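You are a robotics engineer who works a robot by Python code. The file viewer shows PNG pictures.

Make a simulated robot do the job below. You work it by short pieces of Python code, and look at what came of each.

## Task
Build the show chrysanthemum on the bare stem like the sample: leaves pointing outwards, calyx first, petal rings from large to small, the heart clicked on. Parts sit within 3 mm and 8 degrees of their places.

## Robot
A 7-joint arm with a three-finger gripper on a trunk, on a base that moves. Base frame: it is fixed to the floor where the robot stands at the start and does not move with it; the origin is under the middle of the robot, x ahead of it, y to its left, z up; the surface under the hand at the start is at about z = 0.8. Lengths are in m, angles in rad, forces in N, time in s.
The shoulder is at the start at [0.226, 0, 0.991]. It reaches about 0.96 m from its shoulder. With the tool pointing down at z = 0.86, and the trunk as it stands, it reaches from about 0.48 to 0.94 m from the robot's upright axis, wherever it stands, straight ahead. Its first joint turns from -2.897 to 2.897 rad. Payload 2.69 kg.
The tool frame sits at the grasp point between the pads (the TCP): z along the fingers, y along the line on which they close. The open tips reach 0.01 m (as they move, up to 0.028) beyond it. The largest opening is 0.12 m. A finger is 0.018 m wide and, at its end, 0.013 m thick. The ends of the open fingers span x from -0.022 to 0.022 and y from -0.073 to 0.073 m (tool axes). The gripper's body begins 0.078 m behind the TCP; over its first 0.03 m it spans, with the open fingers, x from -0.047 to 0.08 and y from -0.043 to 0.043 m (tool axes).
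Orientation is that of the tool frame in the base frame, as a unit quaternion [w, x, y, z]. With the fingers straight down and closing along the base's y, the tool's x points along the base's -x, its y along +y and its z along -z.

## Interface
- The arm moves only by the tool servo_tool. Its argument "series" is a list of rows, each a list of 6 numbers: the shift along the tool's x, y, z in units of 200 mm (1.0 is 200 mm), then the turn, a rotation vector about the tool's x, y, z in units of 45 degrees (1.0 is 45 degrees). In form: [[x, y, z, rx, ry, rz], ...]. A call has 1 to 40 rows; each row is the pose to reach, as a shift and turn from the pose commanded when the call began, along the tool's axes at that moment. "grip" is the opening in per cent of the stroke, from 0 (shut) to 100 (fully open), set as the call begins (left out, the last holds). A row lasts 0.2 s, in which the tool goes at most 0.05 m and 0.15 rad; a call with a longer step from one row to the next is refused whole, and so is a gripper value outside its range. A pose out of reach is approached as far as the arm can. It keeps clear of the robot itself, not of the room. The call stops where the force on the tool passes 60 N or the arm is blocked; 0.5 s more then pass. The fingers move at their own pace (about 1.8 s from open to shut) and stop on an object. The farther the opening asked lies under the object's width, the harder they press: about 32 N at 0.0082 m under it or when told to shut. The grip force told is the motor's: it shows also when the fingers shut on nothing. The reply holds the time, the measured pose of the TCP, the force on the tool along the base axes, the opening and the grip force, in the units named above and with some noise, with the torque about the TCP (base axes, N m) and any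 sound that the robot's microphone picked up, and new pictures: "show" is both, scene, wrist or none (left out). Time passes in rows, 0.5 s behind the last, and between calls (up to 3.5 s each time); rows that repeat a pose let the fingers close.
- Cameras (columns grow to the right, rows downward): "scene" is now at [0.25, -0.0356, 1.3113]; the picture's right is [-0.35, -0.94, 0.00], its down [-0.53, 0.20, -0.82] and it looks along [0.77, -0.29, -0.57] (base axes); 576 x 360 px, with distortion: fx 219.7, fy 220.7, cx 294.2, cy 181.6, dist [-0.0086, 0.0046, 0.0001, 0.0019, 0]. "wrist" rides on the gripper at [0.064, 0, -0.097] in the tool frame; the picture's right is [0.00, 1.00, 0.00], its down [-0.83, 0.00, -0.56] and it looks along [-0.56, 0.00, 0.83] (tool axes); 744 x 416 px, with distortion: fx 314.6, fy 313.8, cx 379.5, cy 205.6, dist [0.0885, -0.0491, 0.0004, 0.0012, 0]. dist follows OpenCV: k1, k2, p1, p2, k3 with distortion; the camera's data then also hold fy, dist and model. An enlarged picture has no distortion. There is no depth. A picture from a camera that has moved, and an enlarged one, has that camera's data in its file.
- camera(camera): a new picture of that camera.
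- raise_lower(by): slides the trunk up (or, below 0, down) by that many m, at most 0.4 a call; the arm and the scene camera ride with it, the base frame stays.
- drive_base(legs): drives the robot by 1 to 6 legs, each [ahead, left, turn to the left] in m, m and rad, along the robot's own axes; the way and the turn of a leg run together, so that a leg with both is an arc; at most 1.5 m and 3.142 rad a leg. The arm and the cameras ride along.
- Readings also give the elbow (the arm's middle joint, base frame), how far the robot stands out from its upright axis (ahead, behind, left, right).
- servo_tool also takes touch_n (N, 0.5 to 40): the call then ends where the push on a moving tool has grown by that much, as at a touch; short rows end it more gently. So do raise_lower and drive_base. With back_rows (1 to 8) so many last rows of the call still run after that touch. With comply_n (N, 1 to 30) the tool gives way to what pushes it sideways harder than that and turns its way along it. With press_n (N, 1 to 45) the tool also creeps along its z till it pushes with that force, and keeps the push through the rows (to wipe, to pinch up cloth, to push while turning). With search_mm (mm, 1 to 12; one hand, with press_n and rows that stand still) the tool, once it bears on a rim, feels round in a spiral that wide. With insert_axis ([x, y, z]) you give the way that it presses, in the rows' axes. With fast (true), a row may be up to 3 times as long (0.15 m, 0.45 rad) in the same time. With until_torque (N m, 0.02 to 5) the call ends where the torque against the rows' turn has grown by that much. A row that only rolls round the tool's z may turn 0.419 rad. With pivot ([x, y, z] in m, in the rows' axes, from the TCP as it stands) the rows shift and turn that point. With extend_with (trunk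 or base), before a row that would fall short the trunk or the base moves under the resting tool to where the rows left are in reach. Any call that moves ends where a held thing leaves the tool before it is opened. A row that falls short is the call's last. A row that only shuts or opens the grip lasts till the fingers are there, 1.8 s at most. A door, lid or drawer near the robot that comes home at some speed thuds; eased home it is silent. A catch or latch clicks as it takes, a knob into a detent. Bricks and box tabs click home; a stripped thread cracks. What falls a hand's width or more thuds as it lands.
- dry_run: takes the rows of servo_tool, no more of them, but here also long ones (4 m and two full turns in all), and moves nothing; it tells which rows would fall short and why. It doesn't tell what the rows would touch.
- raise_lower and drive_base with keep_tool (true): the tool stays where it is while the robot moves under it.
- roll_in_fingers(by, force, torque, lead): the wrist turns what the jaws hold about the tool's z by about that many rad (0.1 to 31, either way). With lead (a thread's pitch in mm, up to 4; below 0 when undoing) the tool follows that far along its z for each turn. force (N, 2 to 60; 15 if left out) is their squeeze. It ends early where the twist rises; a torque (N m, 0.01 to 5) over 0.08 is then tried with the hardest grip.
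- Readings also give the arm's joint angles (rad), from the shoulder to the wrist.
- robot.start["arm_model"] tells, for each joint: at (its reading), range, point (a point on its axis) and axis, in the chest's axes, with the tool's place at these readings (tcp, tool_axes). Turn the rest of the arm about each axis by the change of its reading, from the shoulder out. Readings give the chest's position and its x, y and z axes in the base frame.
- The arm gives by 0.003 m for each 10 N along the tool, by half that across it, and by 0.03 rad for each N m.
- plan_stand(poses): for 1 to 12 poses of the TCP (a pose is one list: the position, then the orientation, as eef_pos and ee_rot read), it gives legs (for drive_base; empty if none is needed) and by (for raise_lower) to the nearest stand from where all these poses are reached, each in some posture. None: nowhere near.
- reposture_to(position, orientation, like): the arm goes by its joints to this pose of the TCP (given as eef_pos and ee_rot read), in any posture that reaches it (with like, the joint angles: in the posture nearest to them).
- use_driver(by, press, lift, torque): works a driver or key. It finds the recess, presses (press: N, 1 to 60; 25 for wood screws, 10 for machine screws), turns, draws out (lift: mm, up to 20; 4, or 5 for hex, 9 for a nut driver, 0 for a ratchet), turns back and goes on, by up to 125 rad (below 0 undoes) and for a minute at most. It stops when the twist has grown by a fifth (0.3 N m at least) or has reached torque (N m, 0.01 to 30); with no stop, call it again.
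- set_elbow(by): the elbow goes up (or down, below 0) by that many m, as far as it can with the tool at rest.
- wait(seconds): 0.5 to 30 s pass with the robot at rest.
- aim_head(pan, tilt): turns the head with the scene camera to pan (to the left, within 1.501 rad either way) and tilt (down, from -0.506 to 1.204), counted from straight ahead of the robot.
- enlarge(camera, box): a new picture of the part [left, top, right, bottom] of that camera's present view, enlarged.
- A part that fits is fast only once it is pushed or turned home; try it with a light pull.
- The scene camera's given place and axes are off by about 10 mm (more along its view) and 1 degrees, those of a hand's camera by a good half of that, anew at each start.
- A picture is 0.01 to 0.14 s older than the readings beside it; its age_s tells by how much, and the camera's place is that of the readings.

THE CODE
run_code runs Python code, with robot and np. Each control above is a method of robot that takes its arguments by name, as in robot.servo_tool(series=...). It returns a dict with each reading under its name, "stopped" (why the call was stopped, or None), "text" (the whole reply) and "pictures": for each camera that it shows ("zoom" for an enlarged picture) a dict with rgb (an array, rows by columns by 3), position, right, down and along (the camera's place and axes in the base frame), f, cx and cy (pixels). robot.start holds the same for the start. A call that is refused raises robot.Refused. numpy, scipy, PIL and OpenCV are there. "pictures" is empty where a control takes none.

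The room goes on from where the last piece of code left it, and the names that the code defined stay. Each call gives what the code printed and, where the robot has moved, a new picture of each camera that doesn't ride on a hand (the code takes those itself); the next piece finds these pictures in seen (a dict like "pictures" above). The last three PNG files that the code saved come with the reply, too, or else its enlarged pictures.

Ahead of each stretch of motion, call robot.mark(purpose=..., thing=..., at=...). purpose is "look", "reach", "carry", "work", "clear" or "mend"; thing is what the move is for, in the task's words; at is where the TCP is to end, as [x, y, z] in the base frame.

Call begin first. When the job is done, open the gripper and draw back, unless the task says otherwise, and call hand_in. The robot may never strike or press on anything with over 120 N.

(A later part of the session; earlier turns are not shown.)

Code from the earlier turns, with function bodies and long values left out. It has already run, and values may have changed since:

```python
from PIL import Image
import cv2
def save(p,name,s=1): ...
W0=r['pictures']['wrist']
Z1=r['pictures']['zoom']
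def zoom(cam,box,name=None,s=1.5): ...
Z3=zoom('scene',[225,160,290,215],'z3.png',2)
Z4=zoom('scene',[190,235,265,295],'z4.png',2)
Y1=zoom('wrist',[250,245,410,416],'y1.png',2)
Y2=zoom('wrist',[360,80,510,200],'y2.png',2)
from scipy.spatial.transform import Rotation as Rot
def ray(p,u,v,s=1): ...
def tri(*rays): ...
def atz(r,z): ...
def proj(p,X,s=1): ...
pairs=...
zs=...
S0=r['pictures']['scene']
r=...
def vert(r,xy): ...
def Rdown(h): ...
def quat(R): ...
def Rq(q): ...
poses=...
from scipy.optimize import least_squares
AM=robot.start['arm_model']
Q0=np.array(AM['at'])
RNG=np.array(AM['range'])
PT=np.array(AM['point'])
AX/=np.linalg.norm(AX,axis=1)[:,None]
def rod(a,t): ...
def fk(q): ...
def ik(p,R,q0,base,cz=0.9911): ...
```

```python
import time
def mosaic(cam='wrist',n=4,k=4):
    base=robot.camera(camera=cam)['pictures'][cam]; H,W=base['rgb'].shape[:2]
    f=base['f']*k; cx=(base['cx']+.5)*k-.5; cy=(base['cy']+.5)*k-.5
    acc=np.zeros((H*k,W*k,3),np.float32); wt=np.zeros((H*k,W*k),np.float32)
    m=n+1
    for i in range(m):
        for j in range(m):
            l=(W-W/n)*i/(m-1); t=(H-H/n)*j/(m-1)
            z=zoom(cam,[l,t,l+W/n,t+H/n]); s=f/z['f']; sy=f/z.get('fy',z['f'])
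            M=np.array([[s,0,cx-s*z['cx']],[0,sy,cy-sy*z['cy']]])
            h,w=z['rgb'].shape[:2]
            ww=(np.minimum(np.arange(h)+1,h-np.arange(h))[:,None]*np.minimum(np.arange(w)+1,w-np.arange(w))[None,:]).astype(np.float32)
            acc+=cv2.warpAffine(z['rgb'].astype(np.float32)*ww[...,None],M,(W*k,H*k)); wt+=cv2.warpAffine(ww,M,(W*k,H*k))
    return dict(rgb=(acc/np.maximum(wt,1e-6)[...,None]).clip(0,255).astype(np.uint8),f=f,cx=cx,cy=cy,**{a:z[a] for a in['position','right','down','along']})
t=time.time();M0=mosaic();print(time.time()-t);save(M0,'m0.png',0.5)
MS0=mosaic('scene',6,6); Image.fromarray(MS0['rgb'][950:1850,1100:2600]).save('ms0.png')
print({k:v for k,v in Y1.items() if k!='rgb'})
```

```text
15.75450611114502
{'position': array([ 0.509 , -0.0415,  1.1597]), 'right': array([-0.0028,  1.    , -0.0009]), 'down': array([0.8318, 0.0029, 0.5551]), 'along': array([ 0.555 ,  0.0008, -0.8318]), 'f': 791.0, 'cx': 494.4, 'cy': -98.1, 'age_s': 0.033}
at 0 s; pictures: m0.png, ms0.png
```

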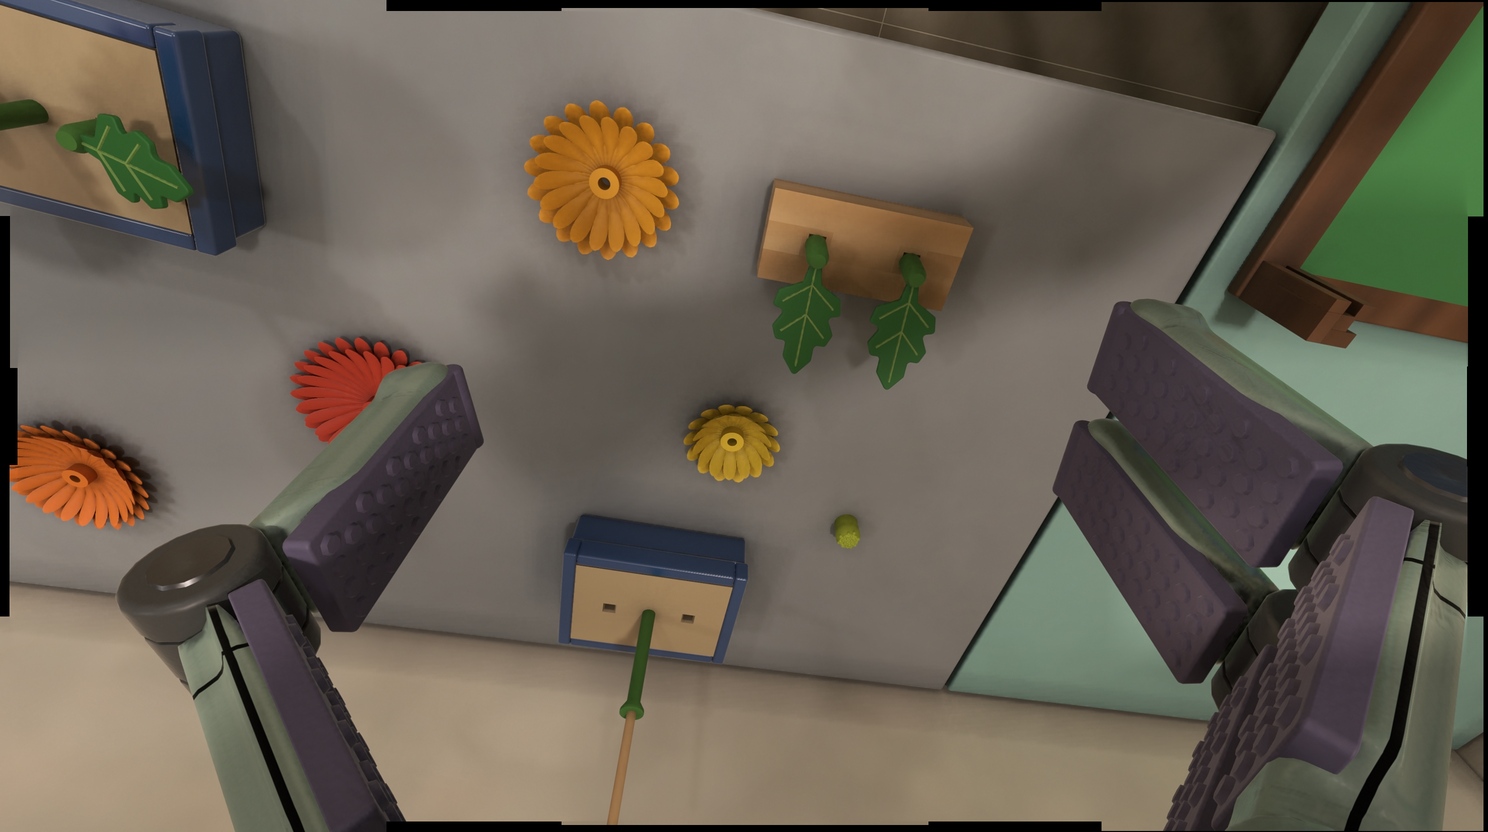

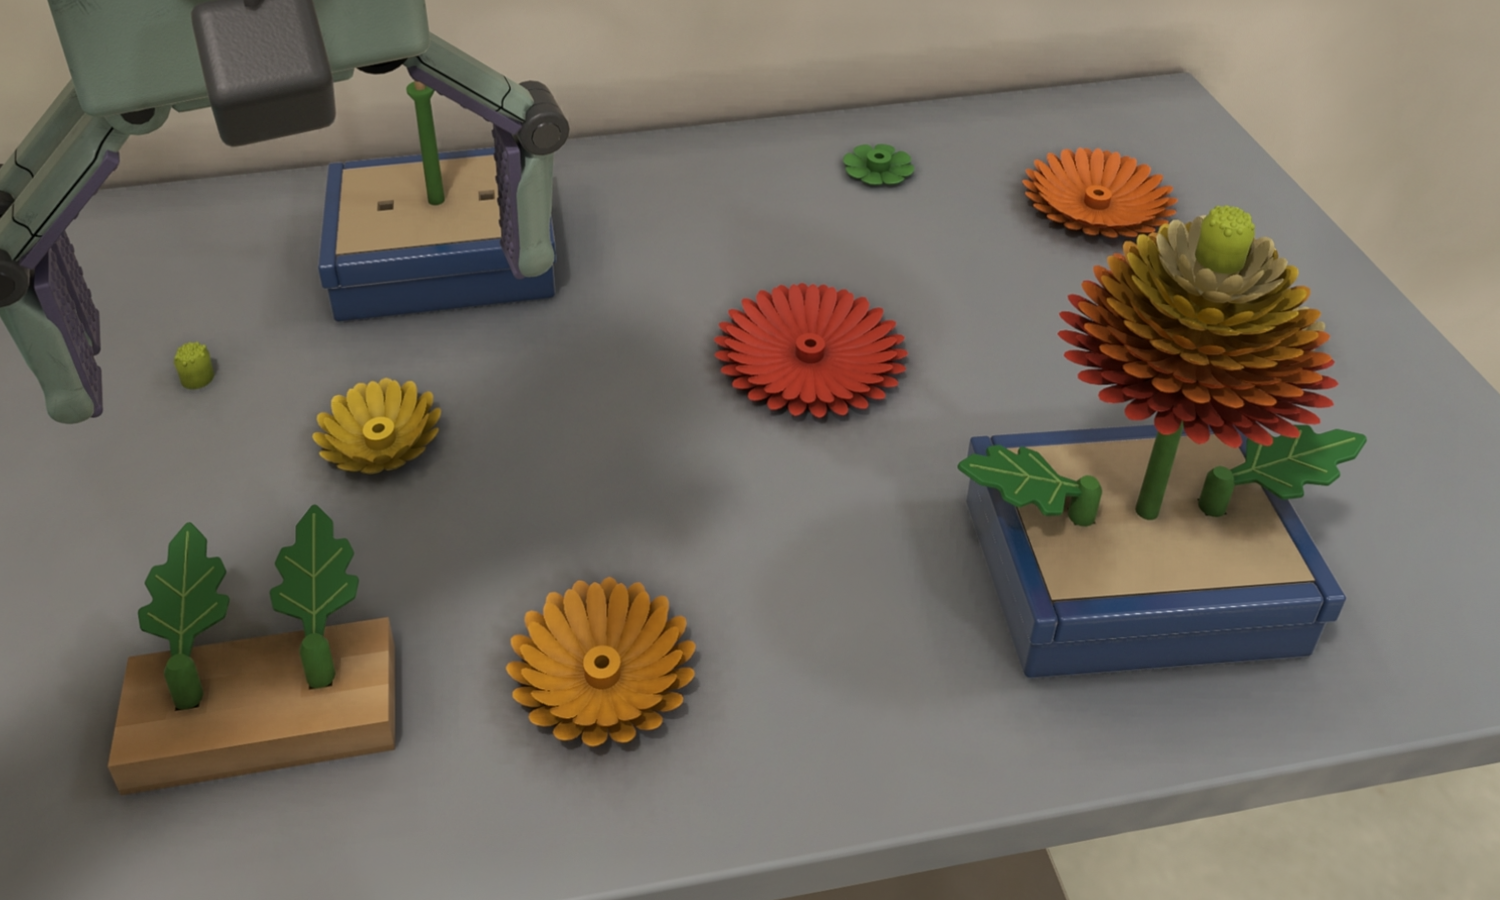

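```python
robot.mark(purpose='reach',thing='leaf',at=[0.661,-0.202,1.105])
r=robot.raise_lower(by=0.04); print(r['text'])
r=robot.drive_base(legs=[[0.09,-0.16,0]]); print(r['text']); LAST=r
M1=mosaic();save(M1,'m1.png',0.5); R1=r
MS1=mosaic('scene',6,6); Image.fromarray(MS1['rgb'][800:2160,500:2700]).resize((1650,1020),Image.LANCZOS).save('ms1.png')
print({k:v for k,v in M1.items() if k!='rgb'})
```

```text
time_s: 1.1
eef_pos: [0.5736, -0.0421, 1.1043]
ee_rot: [0.001, 0.0, 1.0, 0.0]
contact_force: [0.0, 0.4, -0.1]
moment: [0.0, 0.01, 0.0]
finger_gap: 0.1202
gripper_force: 0.0
joint angles: [-0.974, 1.95, 0.939, 1.941, 0.944, 1.957, 1.923]
elbow: [0.4312, 0.2544, 1.1839]
trunk travel left (down, up): [-0.608, 0.005]
robot x, y, heading: [0.0005, -0.0016, -0.003]
stands out: [0.619, 0.306, 0.322, 0.306]
chest position: [0.1266, 0.0011, 1.0315]
chest axes: [[1.0, 0.0, -0.0002], [0.0, 1.0, 0.0], [0.0002, 0.0, 1.0]]
head pan, tilt: [-0.363, 0.609]
time_s: 3.1
eef_pos: [0.6634, -0.2007, 1.1043]
ee_rot: [0.001, 0.0, 1.0, 0.0]
contact_force: [0.1, 0.3, -0.7]
moment: [-0.02, 0.0, -0.04]
finger_gap: 0.1202
gripper_force: 0.1
joint angles: [-0.974, 1.951, 0.939, 1.939, 0.942, 1.958, 1.925]
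elbow: [0.5253, 0.0931, 1.186]
trunk travel left (down, up): [-0.609, 0.004]
robot x, y, heading: [0.0922, -0.1621, 0.001]
stands out: [0.619, 0.306, 0.322, 0.306]
chest position: [0.217, -0.1613, 1.0313]
chest axes: [[1.0, 0.0013, 0.0001], [-0.0013, 1.0, -0.0003], [-0.0001, 0.0003, 1.0]]
head pan, tilt: [-0.363, 0.609]
{'f': 1258.4, 'cx': 1519.5, 'cy': 823.9, 'position': array([ 0.5992, -0.2014,  1.2009]), 'right': array([-0.0059,  1.    , -0.0001]), 'down': array([0.831 , 0.0049, 0.5562]), 'along': array([ 0.5562,  0.0032, -0.831 ])}
at 3 s; pictures: scene, m1.png, ms1.png
```

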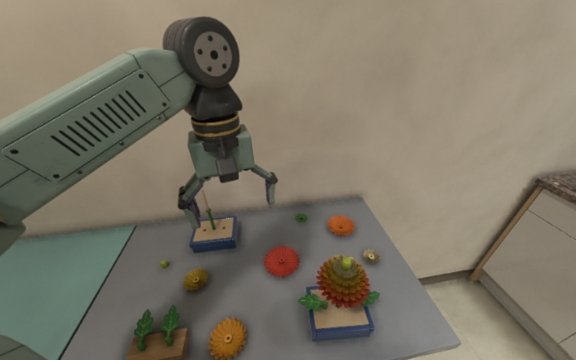

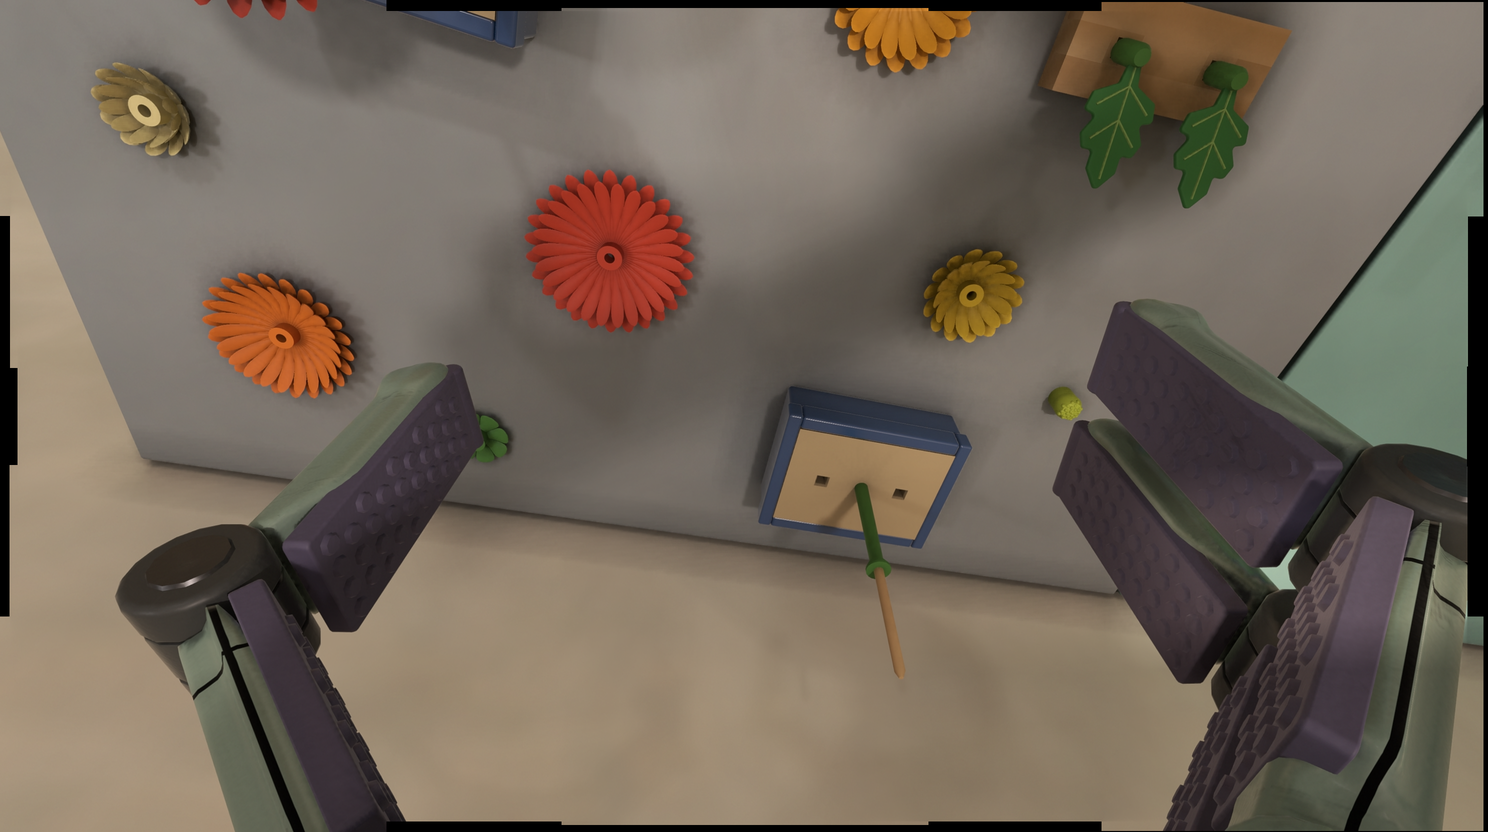

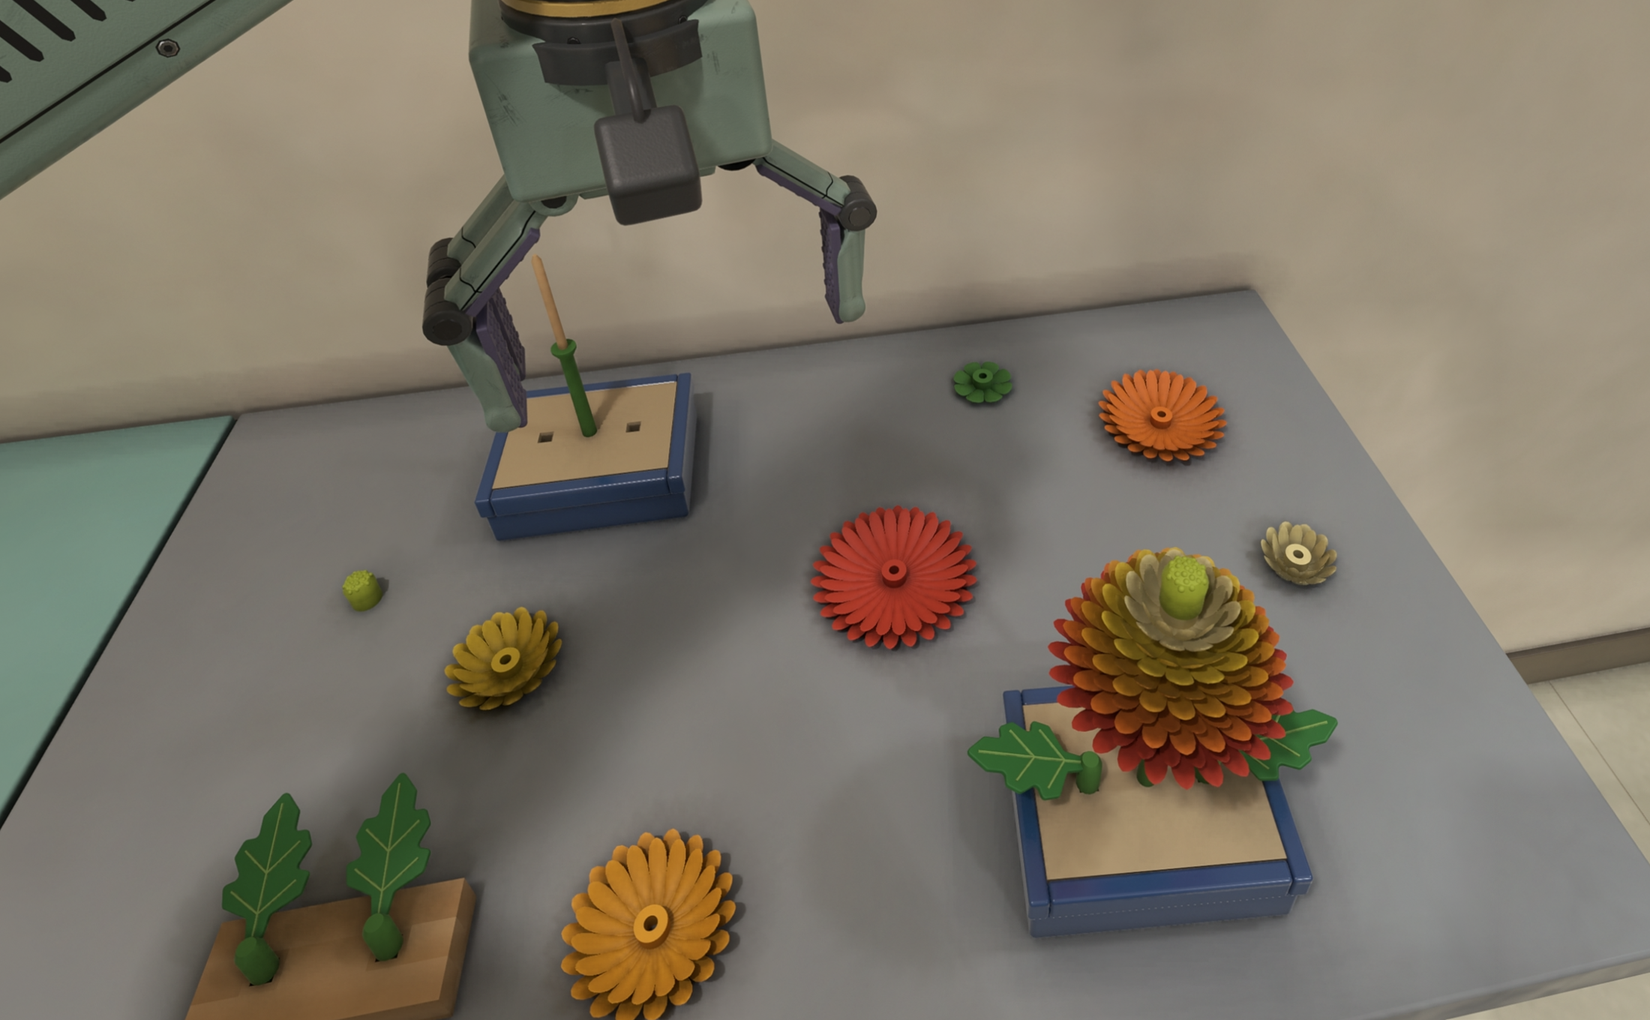

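```python
V={'M0':M0,'M1':M1,'MS0':MS0,'MS1':MS1}
OBS={}
def add(view,d,s=1,off=(0,0)):
    for k,(u,v) in d.items(): OBS[(view,k)]=np.array([(u+.5)/s-.5+off[0],(v+.5)/s-.5+off[1]])
def addz(view,Z,d,s):
    for k,(u,v) in d.items():
        o,dd=ray(Z,u,v,s); x=dd@Z['right']/(dd@Z['along']); y=dd@Z['down']/(dd@Z['along']); M=V[view]
        OBS[(view,k)]=np.array([M['f']*x+M['cx'],M['f']*y+M['cy']])
for k,(a,b) in pairs.items():
    if k in('stembase',): continue
    addz('MS0',a[0],{k:a[1:3]},a[3]); addz('M0',b[0],{k:b[1:3]},b[3])
add('MS0',{'yellow':(378,428),'amber':(601,662),'red':(810,343),'calyx':(879,156),'orange':(1098,192),'heart':(191,352),'tabFR':(1183,71),'potNLb':(335,321),'potNRb':(554,295),'samptip':(959,466),'sampleaf':(1089,484)},1,(1100,950))
add('M0',{'amber':(604,183.5),'orange':(75,479),'tabFL':(944,689),'samptip':(191,191),'sampleaf':(67,136)},.5)
addz('M0',Y1,{'sandNR':(528,189),'sandFR':(514,373),'potNRb':(540,64),'potNLb':(950,125)},2)
add('M1',{'cream':(144,110),'orange':(281.5,338),'red':(609.5,258),'yellow':(971.5,295.5),'heart':(1070,409),'holeR':(822,481),'holeL':(900,493.5),'collar':(879,569.5),'pin':(901,677),'leafR':(1140,54),'leafL':(1237,77.5),'tipR':(1094.5,187.5),'tipL':(1186,207),'b1':(1291,31),'b3':(1042,87),'sandNR':(800,429),'sandNL':(955.5,457),'sandFL':(913,539),'sandFR':(773,517),'potNRb':(791,387),'potNLb':(952,417),'tabFR':(141,456)},.5)
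add('MS1',{'cream':(1298,554),'orange':(1161.5,414),'red':(893.5,570),'calyx':(982.5,376),'yellow':(505.5,659.5),'amber':(650.5,924),'heart':(358,580),'holeR':(633,427),'holeL':(545.5,437),'collar':(563.5,346),'pin':(536.5,256.5),'leafR':(378,924),'leafL':(250,948),'tipR':(403,773),'tipL':(287,793.5),'b3':(464,879),'b2':(435,1004),'b4':(222,921),'sandNR':(667,467),'sandNL':(493,488),'sandFR':(676,382),'potNRb':(689,515),'potNLb':(498,539),'tabFR':(1249,289),'tabFL':(240,414),'samptip':(968,753),'sampleaf':(1090,759)},.75,(500,800))
def sheet(items,name,h=24,z=4,cols=8):
    rows=(len(items)+cols-1)//cols; S=2*h*z; im=np.zeros((rows*S,cols*S,3),np.uint8)
    for n,(view,k) in enumerate(items):
        u,v=OBS[(view,k)]; M=np.array([[z,0,S/2-z*u],[0,z,S/2-z*v]])
        c=cv2.warpAffine(V[view]['rgb'],M,(S,S),flags=cv2.INTER_CUBIC); c=cv2.convertScaleAbs(c,alpha=1.35)
        cv2.drawMarker(c,(S//2,S//2),(255,0,255),cv2.MARKER_CROSS,12,1); cv2.putText(c,view+' '+k,(2,12),0,.45,(255,255,255),1)
        im[(n//cols)*S:(n//cols+1)*S,(n%cols)*S:(n%cols+1)*S]=c
    Image.fromarray(im).save(name)
sheet([k for k in OBS if k[0] in('M0','M1')],'sh1.png')
def Rc(p): 
    A=np.column_stack([p['right'],p['down'],p['along']]); u,_,vt=np.linalg.svd(A); return u@vt
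SIG={'heart':3,'tabFR':4,'tabFL':4,'potNLb':3,'potNRb':3,'collar':2,'pin':1.5,'tipL':2,'tipR':2,'samptip':2}
def BA(extra=None,verbose=True):
    global X,CAL,VD
    names=sorted({k for _,k in OBS if sum(1 for _,kk in OBS if kk==k)>1}); views=[v for v in V if any(a==v for a,_ in OBS)]
    X0=np.array([tri(*[ray(V[v],*OBS[(v,k)]) for v in views if (v,k) in OBS])[0] for k in names])
    nv=len(views); RC={v:Rc(V[v]) for v in views}; keys=[o for o in OBS if o[1] in names]
    def unpack(x): return {'w':x[:6],'s':x[6:12]},{v:x[12+6*i:18+6*i] for i,v in enumerate(views)},dict(zip(names,x[12+6*nv:].reshape(-1,3)))
    def f(x):
        cal,vd,P=unpack(x); res=[]; cams={}
        for v in views:
            c=cal['s' if v.startswith('MS') else 'w']
            cams[v]=(V[v]['position']+RC[v]@c[:3]+vd[v][:3], Rot.from_rotvec(vd[v][3:]).as_matrix()@RC[v]@Rot.from_rotvec(c[3:]).as_matrix())
        for v,k in keys:
            o,R=cams[v]; a=R.T@(P[k]-o); M=V[v]
            res+=list((np.array([M['f']*a[0]/a[2]+M['cx'],M['f']*a[1]/a[2]+M['cy']])-OBS[(v,k)])/SIG.get(k,1.))
        res+=list(cal['w']/[.004,.004,.006,.008,.008,.008])+list(cal['s']/[.008,.008,.012,.015,.015,.015])
        for v in views: res+=list(vd[v]/V[v].get('sig',[.0012]*3+[.002]*3))
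        for grp in (['holeL','holeR','sandNL','sandNR','sandFL','sandFR'],['b1','b2','b3','b4'],['leafL','leafR'],['tipL','tipR'],['yellow','amber','red','orange','cream'],['b1bot','b2bot','potNLb','potNRb','tabFR','tabFL']):
            zz=np.array([P[k][2] for k in grp if k in P]); res+=list((zz-zz.mean())/(.001 if 'tabFR' in grp else .0004))
        if extra: res+=list(extra(cal,vd,P))
        return np.array(res)
    s=least_squares(f,np.r_[np.zeros(12+6*nv),X0.ravel()],loss='soft_l1',f_scale=2,x_scale=0.003)
    CAL,VD,X=unpack(s.x)
    if verbose:
        cov=np.linalg.inv(s.jac.T@s.jac); sd=unpack(np.sqrt(np.diag(cov)))
        print('cal',CAL,sd[0]); 
        for v in VD: print(v,VD[v])
        for k in X: print(k,X[k],(sd[2][k]*1000).round(1))
        e=s.fun[:2*len(keys)].reshape(-1,2); print('rms',np.sqrt((e**2).mean()),[(k,ee.round(1)) for k,ee in zip(keys,e) if np.linalg.norm(ee)>2.2])
BA()
```

```text
cal {'w': array([-0.0004, -0.0018,  0.0006,  0.0021,  0.0033,  0.0073]), 's': array([-0.0034, -0.0067,  0.0017,  0.0106, -0.0056,  0.017 ])} {'w': array([0.0036, 0.0038, 0.0053, 0.0042, 0.0038, 0.0048]), 's': array([0.0041, 0.0043, 0.0055, 0.0041, 0.0051, 0.004 ])}
M0 [-0.0009 -0.0004  0.0007  0.0013 -0.0017  0.0018]
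M1 [ 0.0008  0.0003 -0.0008 -0.0009  0.0018 -0.0021]
MS0 [ 0.0002  0.0003  0.0003  0.0001  0.0003 -0.0001]
MS1 [-0.0001 -0.0002 -0.0002  0.0001 -0.0005 -0.    ]
amber [ 0.5925 -0.1233  0.8081] [4.7 3.8 5.8]
b1 [0.6145 0.0768 0.8181] [4.9 4.1 5.8]
b1bot [0.6136 0.0767 0.7987] [4.9 4.1 5.9]
b2 [ 0.5918 -0.0311  0.8184] [4.8 3.9 5.8]
b2bot [ 0.5923 -0.0315  0.798 ] [4.8 3.9 5.9]
b3 [ 0.6412 -0.0414  0.818 ] [4.9 3.9 5.8]
b4 [0.6633 0.0671 0.8183] [5.  4.2 5.8]
calyx [ 0.8845 -0.418   0.8088] [7.  5.3 6.9]
collar [ 0.9014 -0.1249  0.9232] [5.8 4.4 5.7]
cream [ 0.653  -0.5452  0.8081] [5.5 5.2 5.8]
heart [0.851  0.0268 0.8179] [6.  4.5 6.4]
holeL [ 0.9082 -0.0953  0.8433] [5.7 4.4 5.8]
holeR [ 0.8956 -0.154   0.8433] [5.7 4.4 5.8]
leafL [0.6346 0.0431 0.8404] [4.9 4.1 5.7]
leafR [ 0.624  -0.0099  0.8403] [4.8 3.9 5.7]
orange [ 0.796  -0.5283  0.8081] [5.9 5.3 5.8]
pin [ 0.8956 -0.1267  1.002 ] [8.7 4.6 6.9]
potNLb [ 0.8696 -0.0518  0.7986] [6.  4.4 6. ]
potNRb [ 0.8421 -0.1769  0.7987] [5.8 4.3 6. ]
red [ 0.7394 -0.2954  0.808 ] [5.2 4.2 5.8]
sampleaf [ 0.5591 -0.34    0.8641] [4.9 4.2 5.6]
samptip [ 0.5776 -0.2835  0.8806] [4.8 4.1 5.6]
sandFL [ 0.9558 -0.0782  0.843 ] [6.  4.6 5.8]
sandFR [ 0.9312 -0.1892  0.8432] [5.9 4.5 5.8]
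sandNL [ 0.8736 -0.0602  0.8432] [5.5 4.3 5.8]
sandNR [ 0.849  -0.1715  0.8431] [5.4 4.3 5.8]
tabFL [1.0746 0.1401 0.7985] [8.4 5.8 6. ]
tabFR [ 0.9056 -0.6897  0.7989] [7.3 7.3 6. ]
tipL [0.6953 0.0322 0.8534] [5.  4.1 5.7]
tipR [ 0.6848 -0.0209  0.8534] [4.9 4.  5.7]
yellow [ 0.7657 -0.0586  0.8082] [5.2 4.1 5.8]
rms 1.4848318400770952 [(('M0', 'leafL'), array([-3.1, -1.3])), (('M0', 'leafR'), array([-2. , -1.4])), (('M0', 'b2'), array([ 2.2, -1.6])), (('M0', 'sandNL'), array([0.3, 2.2])), (('M1', 'b1'), array([-0.6, -2.2])), (('M1', 'b3'), array([17. ,  1.4])), (('MS1', 'leafR'), array([-2.7, -0.3])), (('MS1', 'b2'), array([ 3.7, -3.5])), (('MS1', 'b4'), array([0.6, 2.3])), (('MS1', 'sampleaf'), array([-0.1,  4.6]))]
at 3 s; pictures: sh1.png
```

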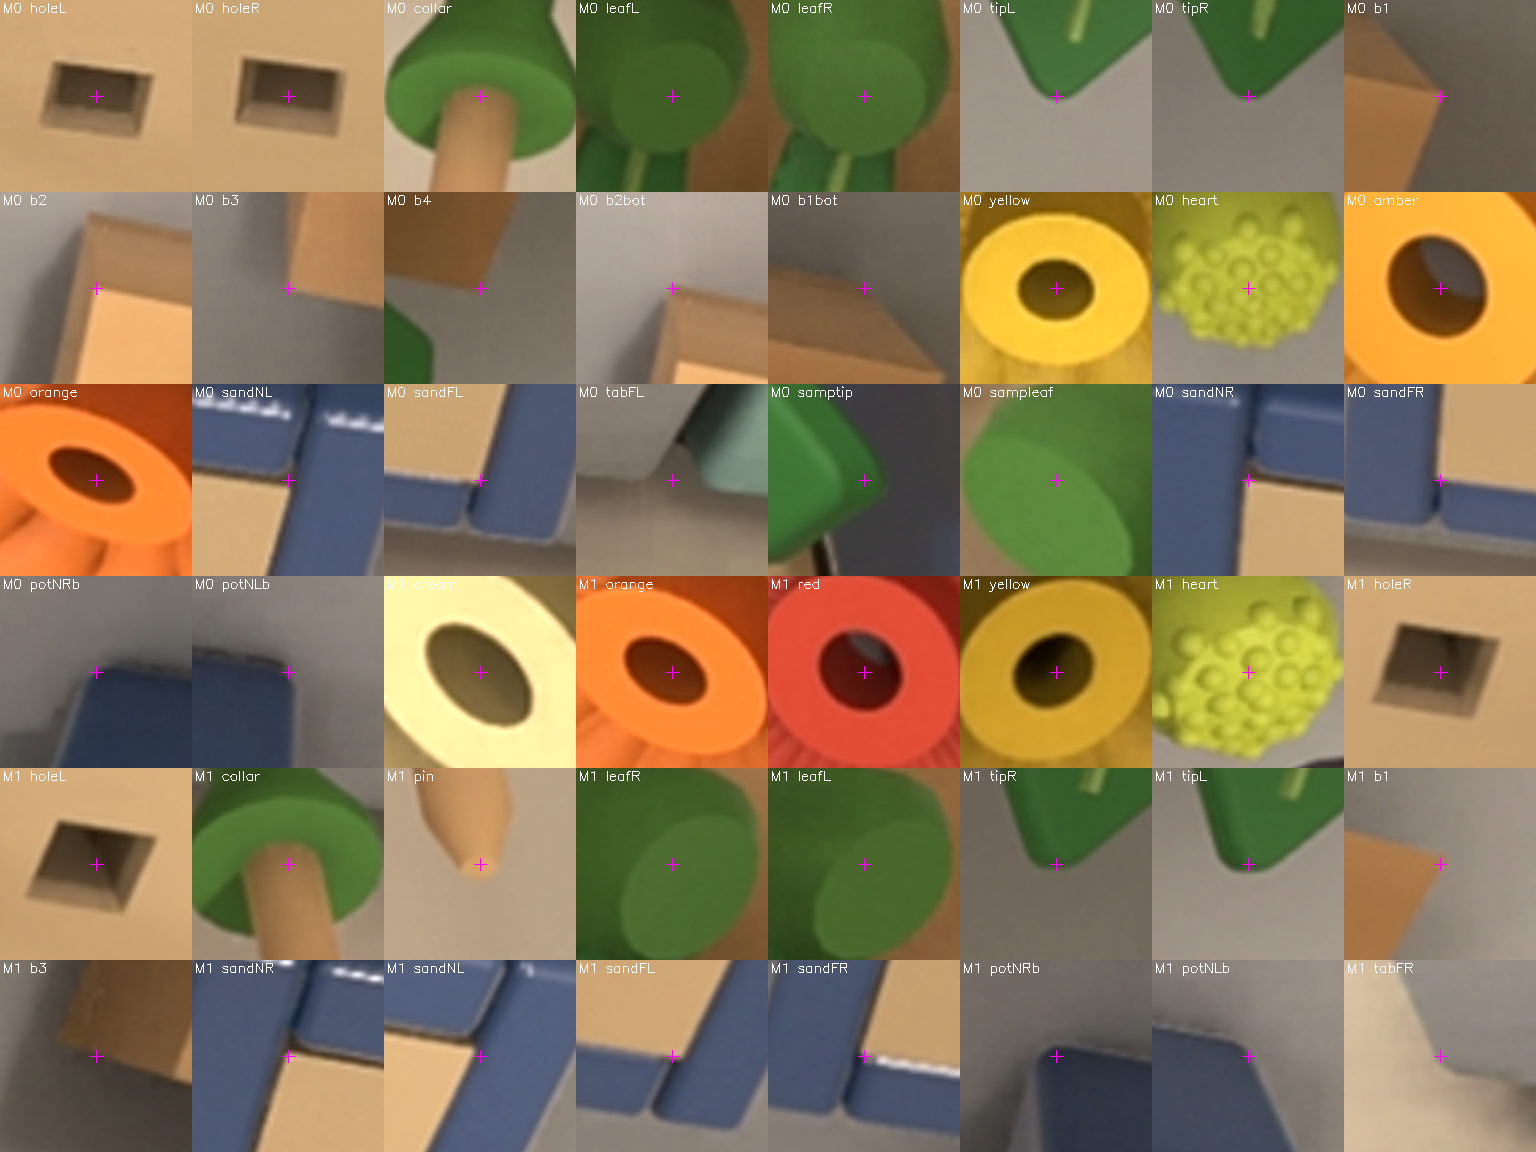

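```python
def adj(view,d):
    for k,v in d.items(): OBS[(view,k)]=OBS[(view,k)]+np.array(v)
adj('M0',{'orange':(-1,-1.25),'amber':(-.5,-.25),'holeL':(.3,.9),'holeR':(.7,.4),'sampleaf':(-2,8),'sandNL':(0,2),'collar':(0,2.5),'tabFL':(-5,0)})
adj('M1',{'cream':(-.25,.75),'orange':(-1.5,-.25),'red':(-.75,-.25),'yellow':(-.75,-.25),'holeR':(-.9,-.4),'holeL':(-1,.75),'leafR':(4,6),'leafL':(4.2,5.7),'b3':(20.5,6),'sandNL':(-1.5,-2.5),'sandNR':(2,-2),'sandFL':(2,.5),'sandFR':(1,-1),'b1':(1,-1.5),'collar':(-1,1),'tabFR':(1,4),'potNRb':(-3,-2),'potNLb':(0,-3)})
sheet([k for k in OBS if k[0] in('MS0','MS1')],'sh1.png',h=16,z=6)
def crop(M,box,name,s=1,gain=1):
    l,t,r_,b=box; im=Image.fromarray(cv2.convertScaleAbs(M['rgb'][t:b,l:r_],alpha=gain)); im.resize((int((r_-l)*s),int((b-t)*s)),Image.BICUBIC).save(name)
crop(M1,(2100,40,2560,440),'c1.png',3,1.5)
crop(M1,(500,550,2800,1450),'c2.png',.75,1.3)
```

```text
at 3 s; pictures: sh1.png, c1.png, c2.png
```

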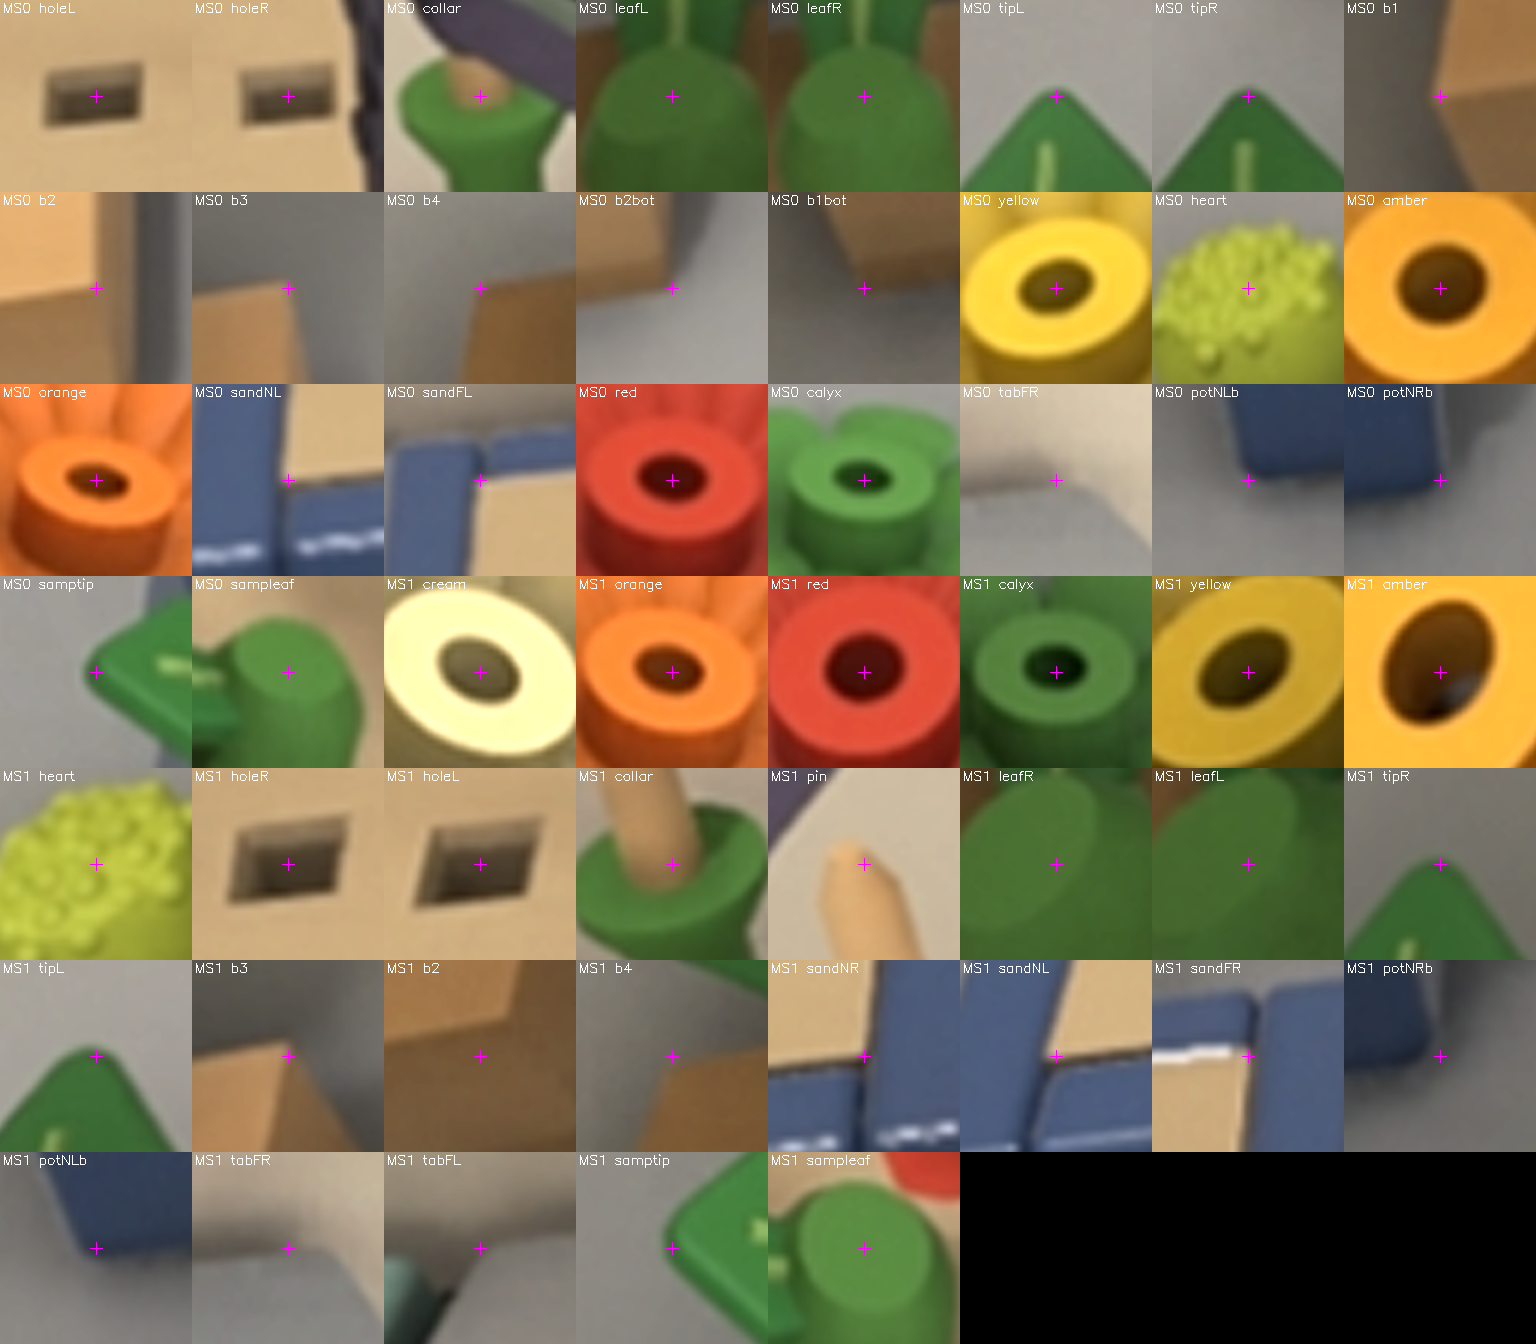

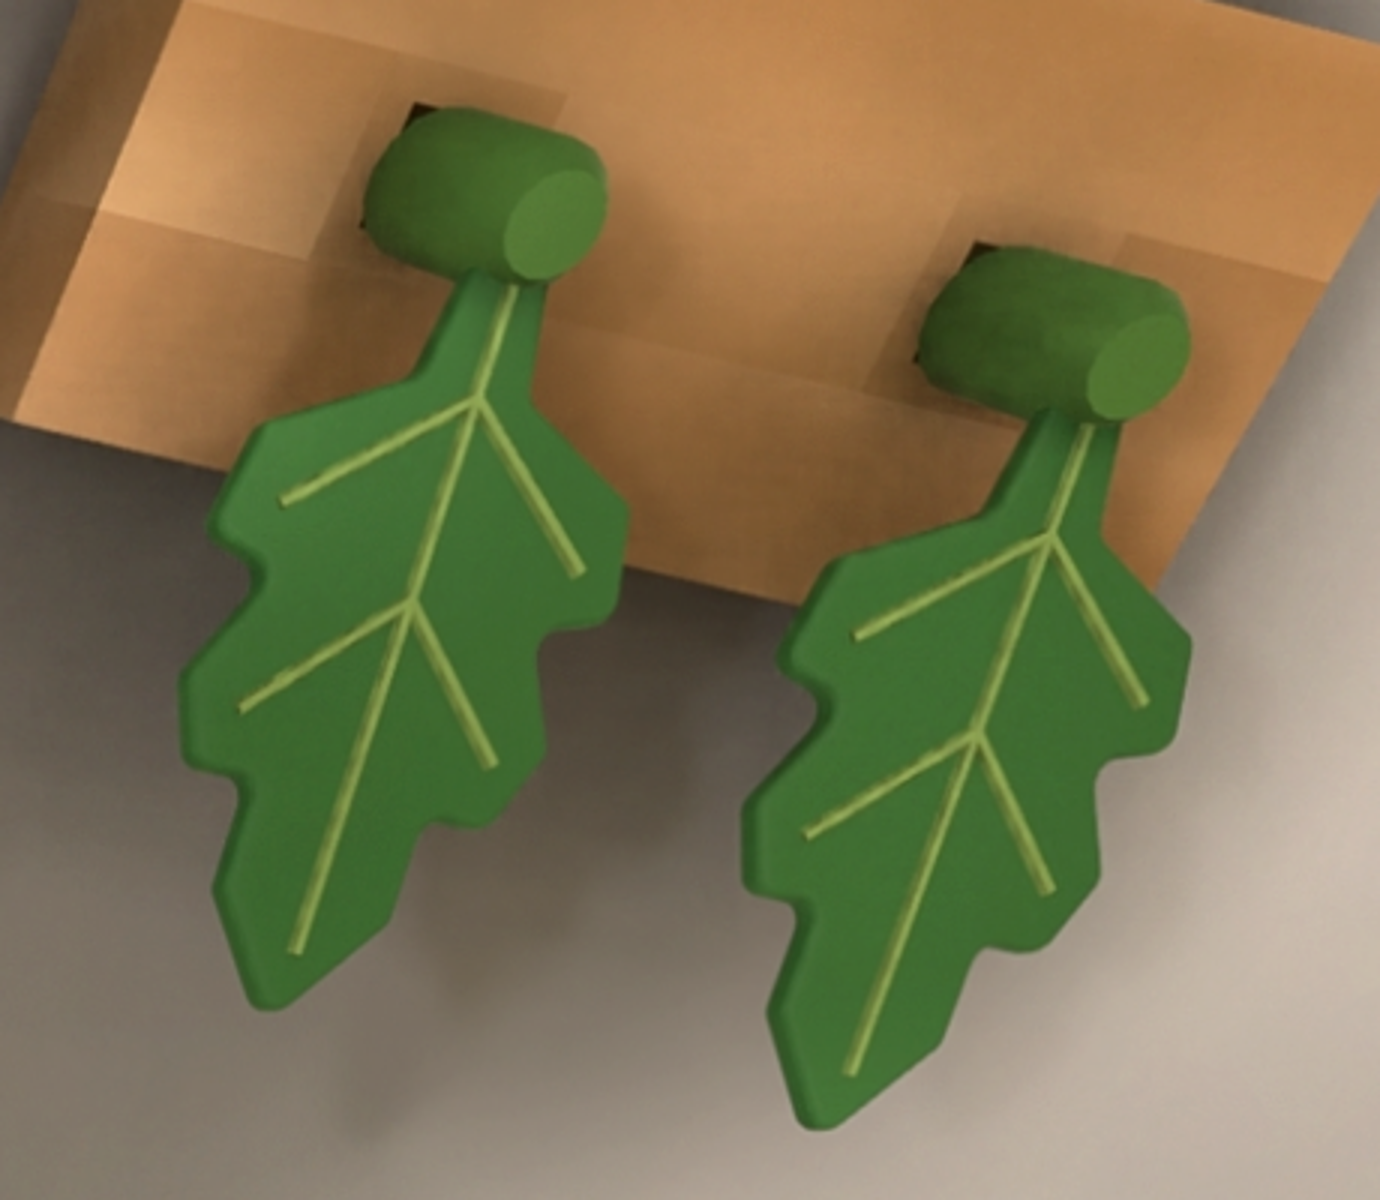

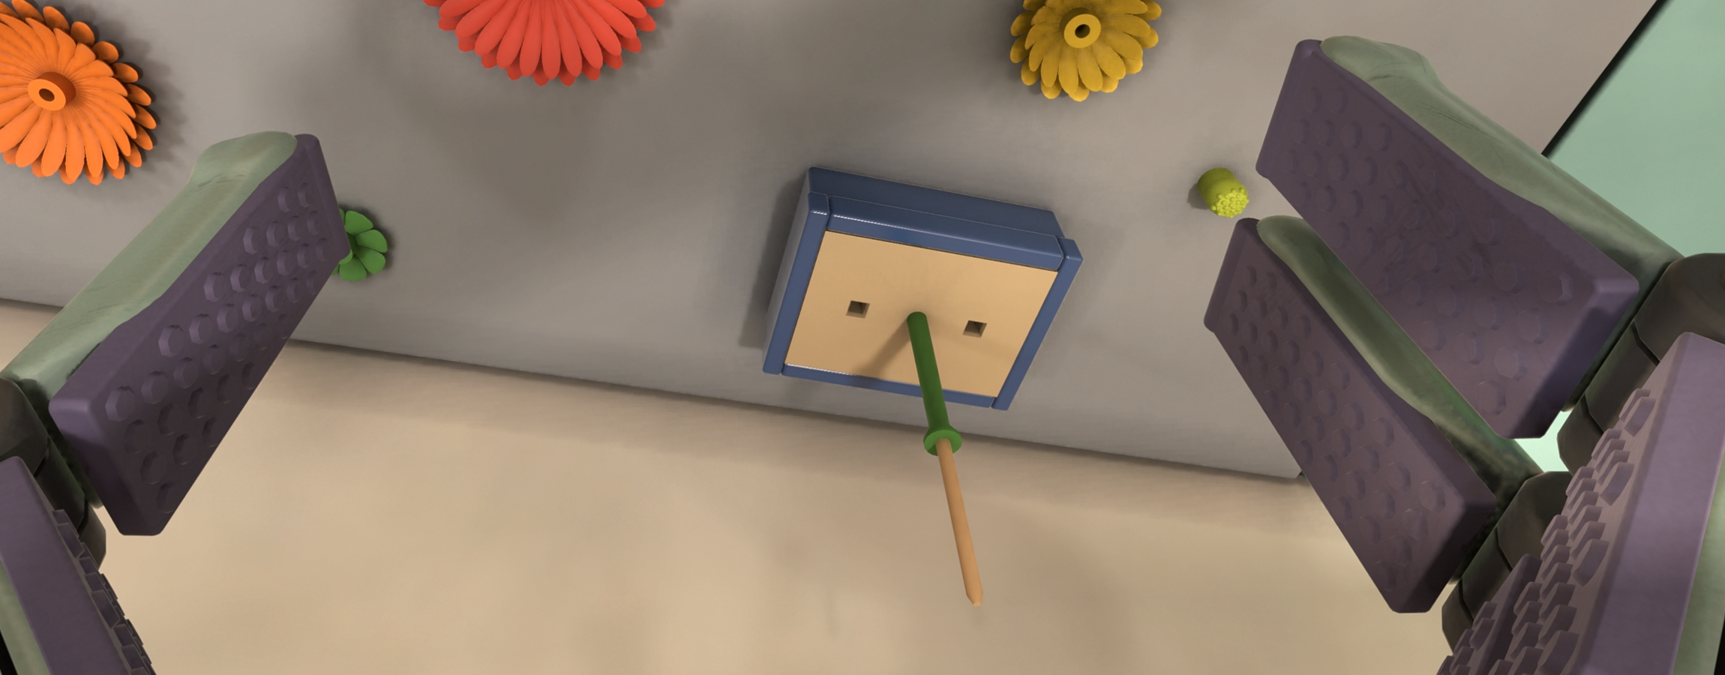

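```python
adj('MS0',{'holeL':(-.4,-.2),'holeR':(-.2,-.3),'leafL':(-1.5,-.5),'leafR':(-1,-.7),'b3':(0,-1.2),'yellow':(0,-.3),'amber':(.3,-.7),'orange':(.2,.3),'red':(0,-.3),'calyx':(-.3,-.6),'sampleaf':(0,-2),'sandNL':(-1,0),'tabFR':(3,1),'collar':(0,-.5)})
adj('MS1',{'cream':(-.2,-.4),'orange':(-.5,-.4),'red':(.2,-.6),'calyx':(-.2,-.8),'yellow':(-.7,-.5),'amber':(-.3,-1.5),'holeR':(0,-.7),'holeL':(-.3,-.2),'collar':(-.8,1),'pin':(-3,-2),'leafR':(-5,-2.3),'leafL':(-4,-2),'b3':(0,-2.3),'b2':(4.7,-6.3),'b4':(-1,1.5),'sandNL':(-1.7,.8),'potNRb':(-2,0),'sampleleaf':(0,-.5),'tabFR':(5,0)})
add('M1',{'Rj1':(479,402),'Rj2':(410,603),'Re':(296,950),'R1l':(283,501),'R1r':(579,572),'R2l':(242,709),'R2r':(491,765),'leafR':(555,224),'Lj1':(1050,538),'Lj2':(977,734),'Le':(851,1073),'L1l':(856,637),'L1r':(1143,704),'L2l':(808,835),'L2r':(1049,890),'leafL':(1138,367)},3,(2100,40))
addz('M0',Y2,{'Rj1':(546,429),'Rj2':(524,531),'Re':(486,710),'R1l':(442,482),'R1r':(618,516),'R2l':(435,587),'R2r':(583,613),'Lj1':(885,492),'Lj2':(858,594),'Le':(815,767),'L1l':(783,545),'L1r':(953,576),'L2l':(770,647),'L2r':(914,672)},2)
addz('MS0',Z4,{'Rj1':(672,301),'Rj2':(672,229),'Re':(672,103),'R1l':(738,242),'R1r':(605,262),'R2l':(727,173),'R2r':(616,188),'Lj1':(408,343),'Lj2':(414,266),'Le':(421,139),'L1l':(479,281),'L1r':(343,301),'L2l':(473,209),'L2r':(359,226)},2)
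BA()
def cc(p,kind='w',vd=None):
    c=CAL[kind]; R0=Rc(p); vd=np.zeros(6) if vd is None else vd
    R=Rot.from_rotvec(vd[3:]).as_matrix()@R0@Rot.from_rotvec(c[3:]).as_matrix()
    q=dict(p); q.update(position=p['position']+R0@c[:3]+vd[:3],right=R[:,0],down=R[:,1],along=R[:,2]); return q
def cv_(v): return cc(V[v],'s' if v.startswith('MS') else 'w',VD[v])
C1=cv_('M1'); Pp=np.array([X['R'+k] for k in['j1','j2','e','1l','1r','2l','2r']]); c0=Pp.mean(0); nrm=np.linalg.svd(Pp-c0)[2][2]
ld=X['Re']-X['leafR']; ld[2]=0; ld/=np.linalg.norm(ld); lt=np.cross([0,0,1],ld); print('heading',np.degrees(np.arctan2(ld[1],ld[0])),'slope',np.degrees(np.arccos(abs(nrm[2]))))
for u,v in [(546,287),(530,404),(629,508),(612,620),(540,640),(545,755),(490,822),(425,825),(390,920),(268,1010),(420,380),(268,422),(215,530),(188,682),(190,760)]:
    o,d=ray(C1,(u+.5)/3-.5+2100,(v+.5)/3-.5+40); p=o+d*((c0-o)@nrm)/(d@nrm)-X['leafR']; print(np.round([p@ld*1e3,p@lt*1e3,p[2]*1e3],1))
# camera in tool frame
RCT=np.column_stack([[0,1,0],[-.8313,0,-.5558],[-.5558,0,.8313]])
def toolcam(p):
    q=dict(p); q.update(position=np.array([.064,0,-.097]),right=RCT[:,0],down=RCT[:,1],along=RCT[:,2]); return cc(q)
T1=toolcam(M1)
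for (u,v),y in [((319,141),-.06),((351,251),-.06),((1297,46),.06),((1256,170),.06),((1237,225),.06),((1204,323),.06),((72,408),-.06),((160,533),-.06),((1600,288),.06),((1515,438),.06),((1470,503),.06),((1398,612),.06)]:
    o,d=ray(T1,u/.75+500,v/.75+550); print(o+d*(y-o[1])/d[1])
```

```text
Traceback (most recent call last):
  File "code12", line 2, in <module>
    adj('MS1',{'cream':(-.2,-.4),'orange':(-.5,-.4),'red':(.2,-.6),'calyx':(-.2,-.8),'yellow':(-.7,-.5),'amber':(-.3,-1.5),'holeR':(0,-.7),'holeL':(-.3,-.2),'collar':(-.8,1),'pin':(-3,-2),'leafR':(-5,-2.3),'leafL':(-4,-2),'b3':(0,-2.3),'b2':(4.7,-6.3),'b4':(-1,1.5),'sandNL':(-1.7,.8),'potNRb':(-2,0),'sampleleaf':(0,-.5),'tabFR':(5,0)})
    ~~~^^^^^^^^^^^^^^^^^^^^^^^^^^^^^^^^^^^^^^^^^^^^^^^^^^^^^^^^^^^^^^^^^^^^^^^^^^^^^^^^^^^^^^^^^^^^^^^^^^^^^^^^^^^^^^^^^^^^^^^^^^^^^^^^^^^^^^^^^^^^^^^^^^^^^^^^^^^^^^^^^^^^^^^^^^^^^^^^^^^^^^^^^^^^^^^^^^^^^^^^^^^^^^^^^^^^^^^^^^^^^^^^^^^^^^^^^^^^^^^^^^^^^^^^^^^^^^^^^^^^^^^^^^^^^^^^^^^^^^^^^^^^^^^^^^^^^^^^^^^^^^^^^^^^^^^^^^^^^^^^^^^^^^^^^^
  File "code11", line 2, in adj
    for k,v in d.items(): OBS[(view,k)]=OBS[(view,k)]+np.array(v)
                                        ~~~^^^^^^^^^^
KeyError: ('MS1', 'sampleleaf')
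at 3 s; pictures: none, as the robot has not moved
```

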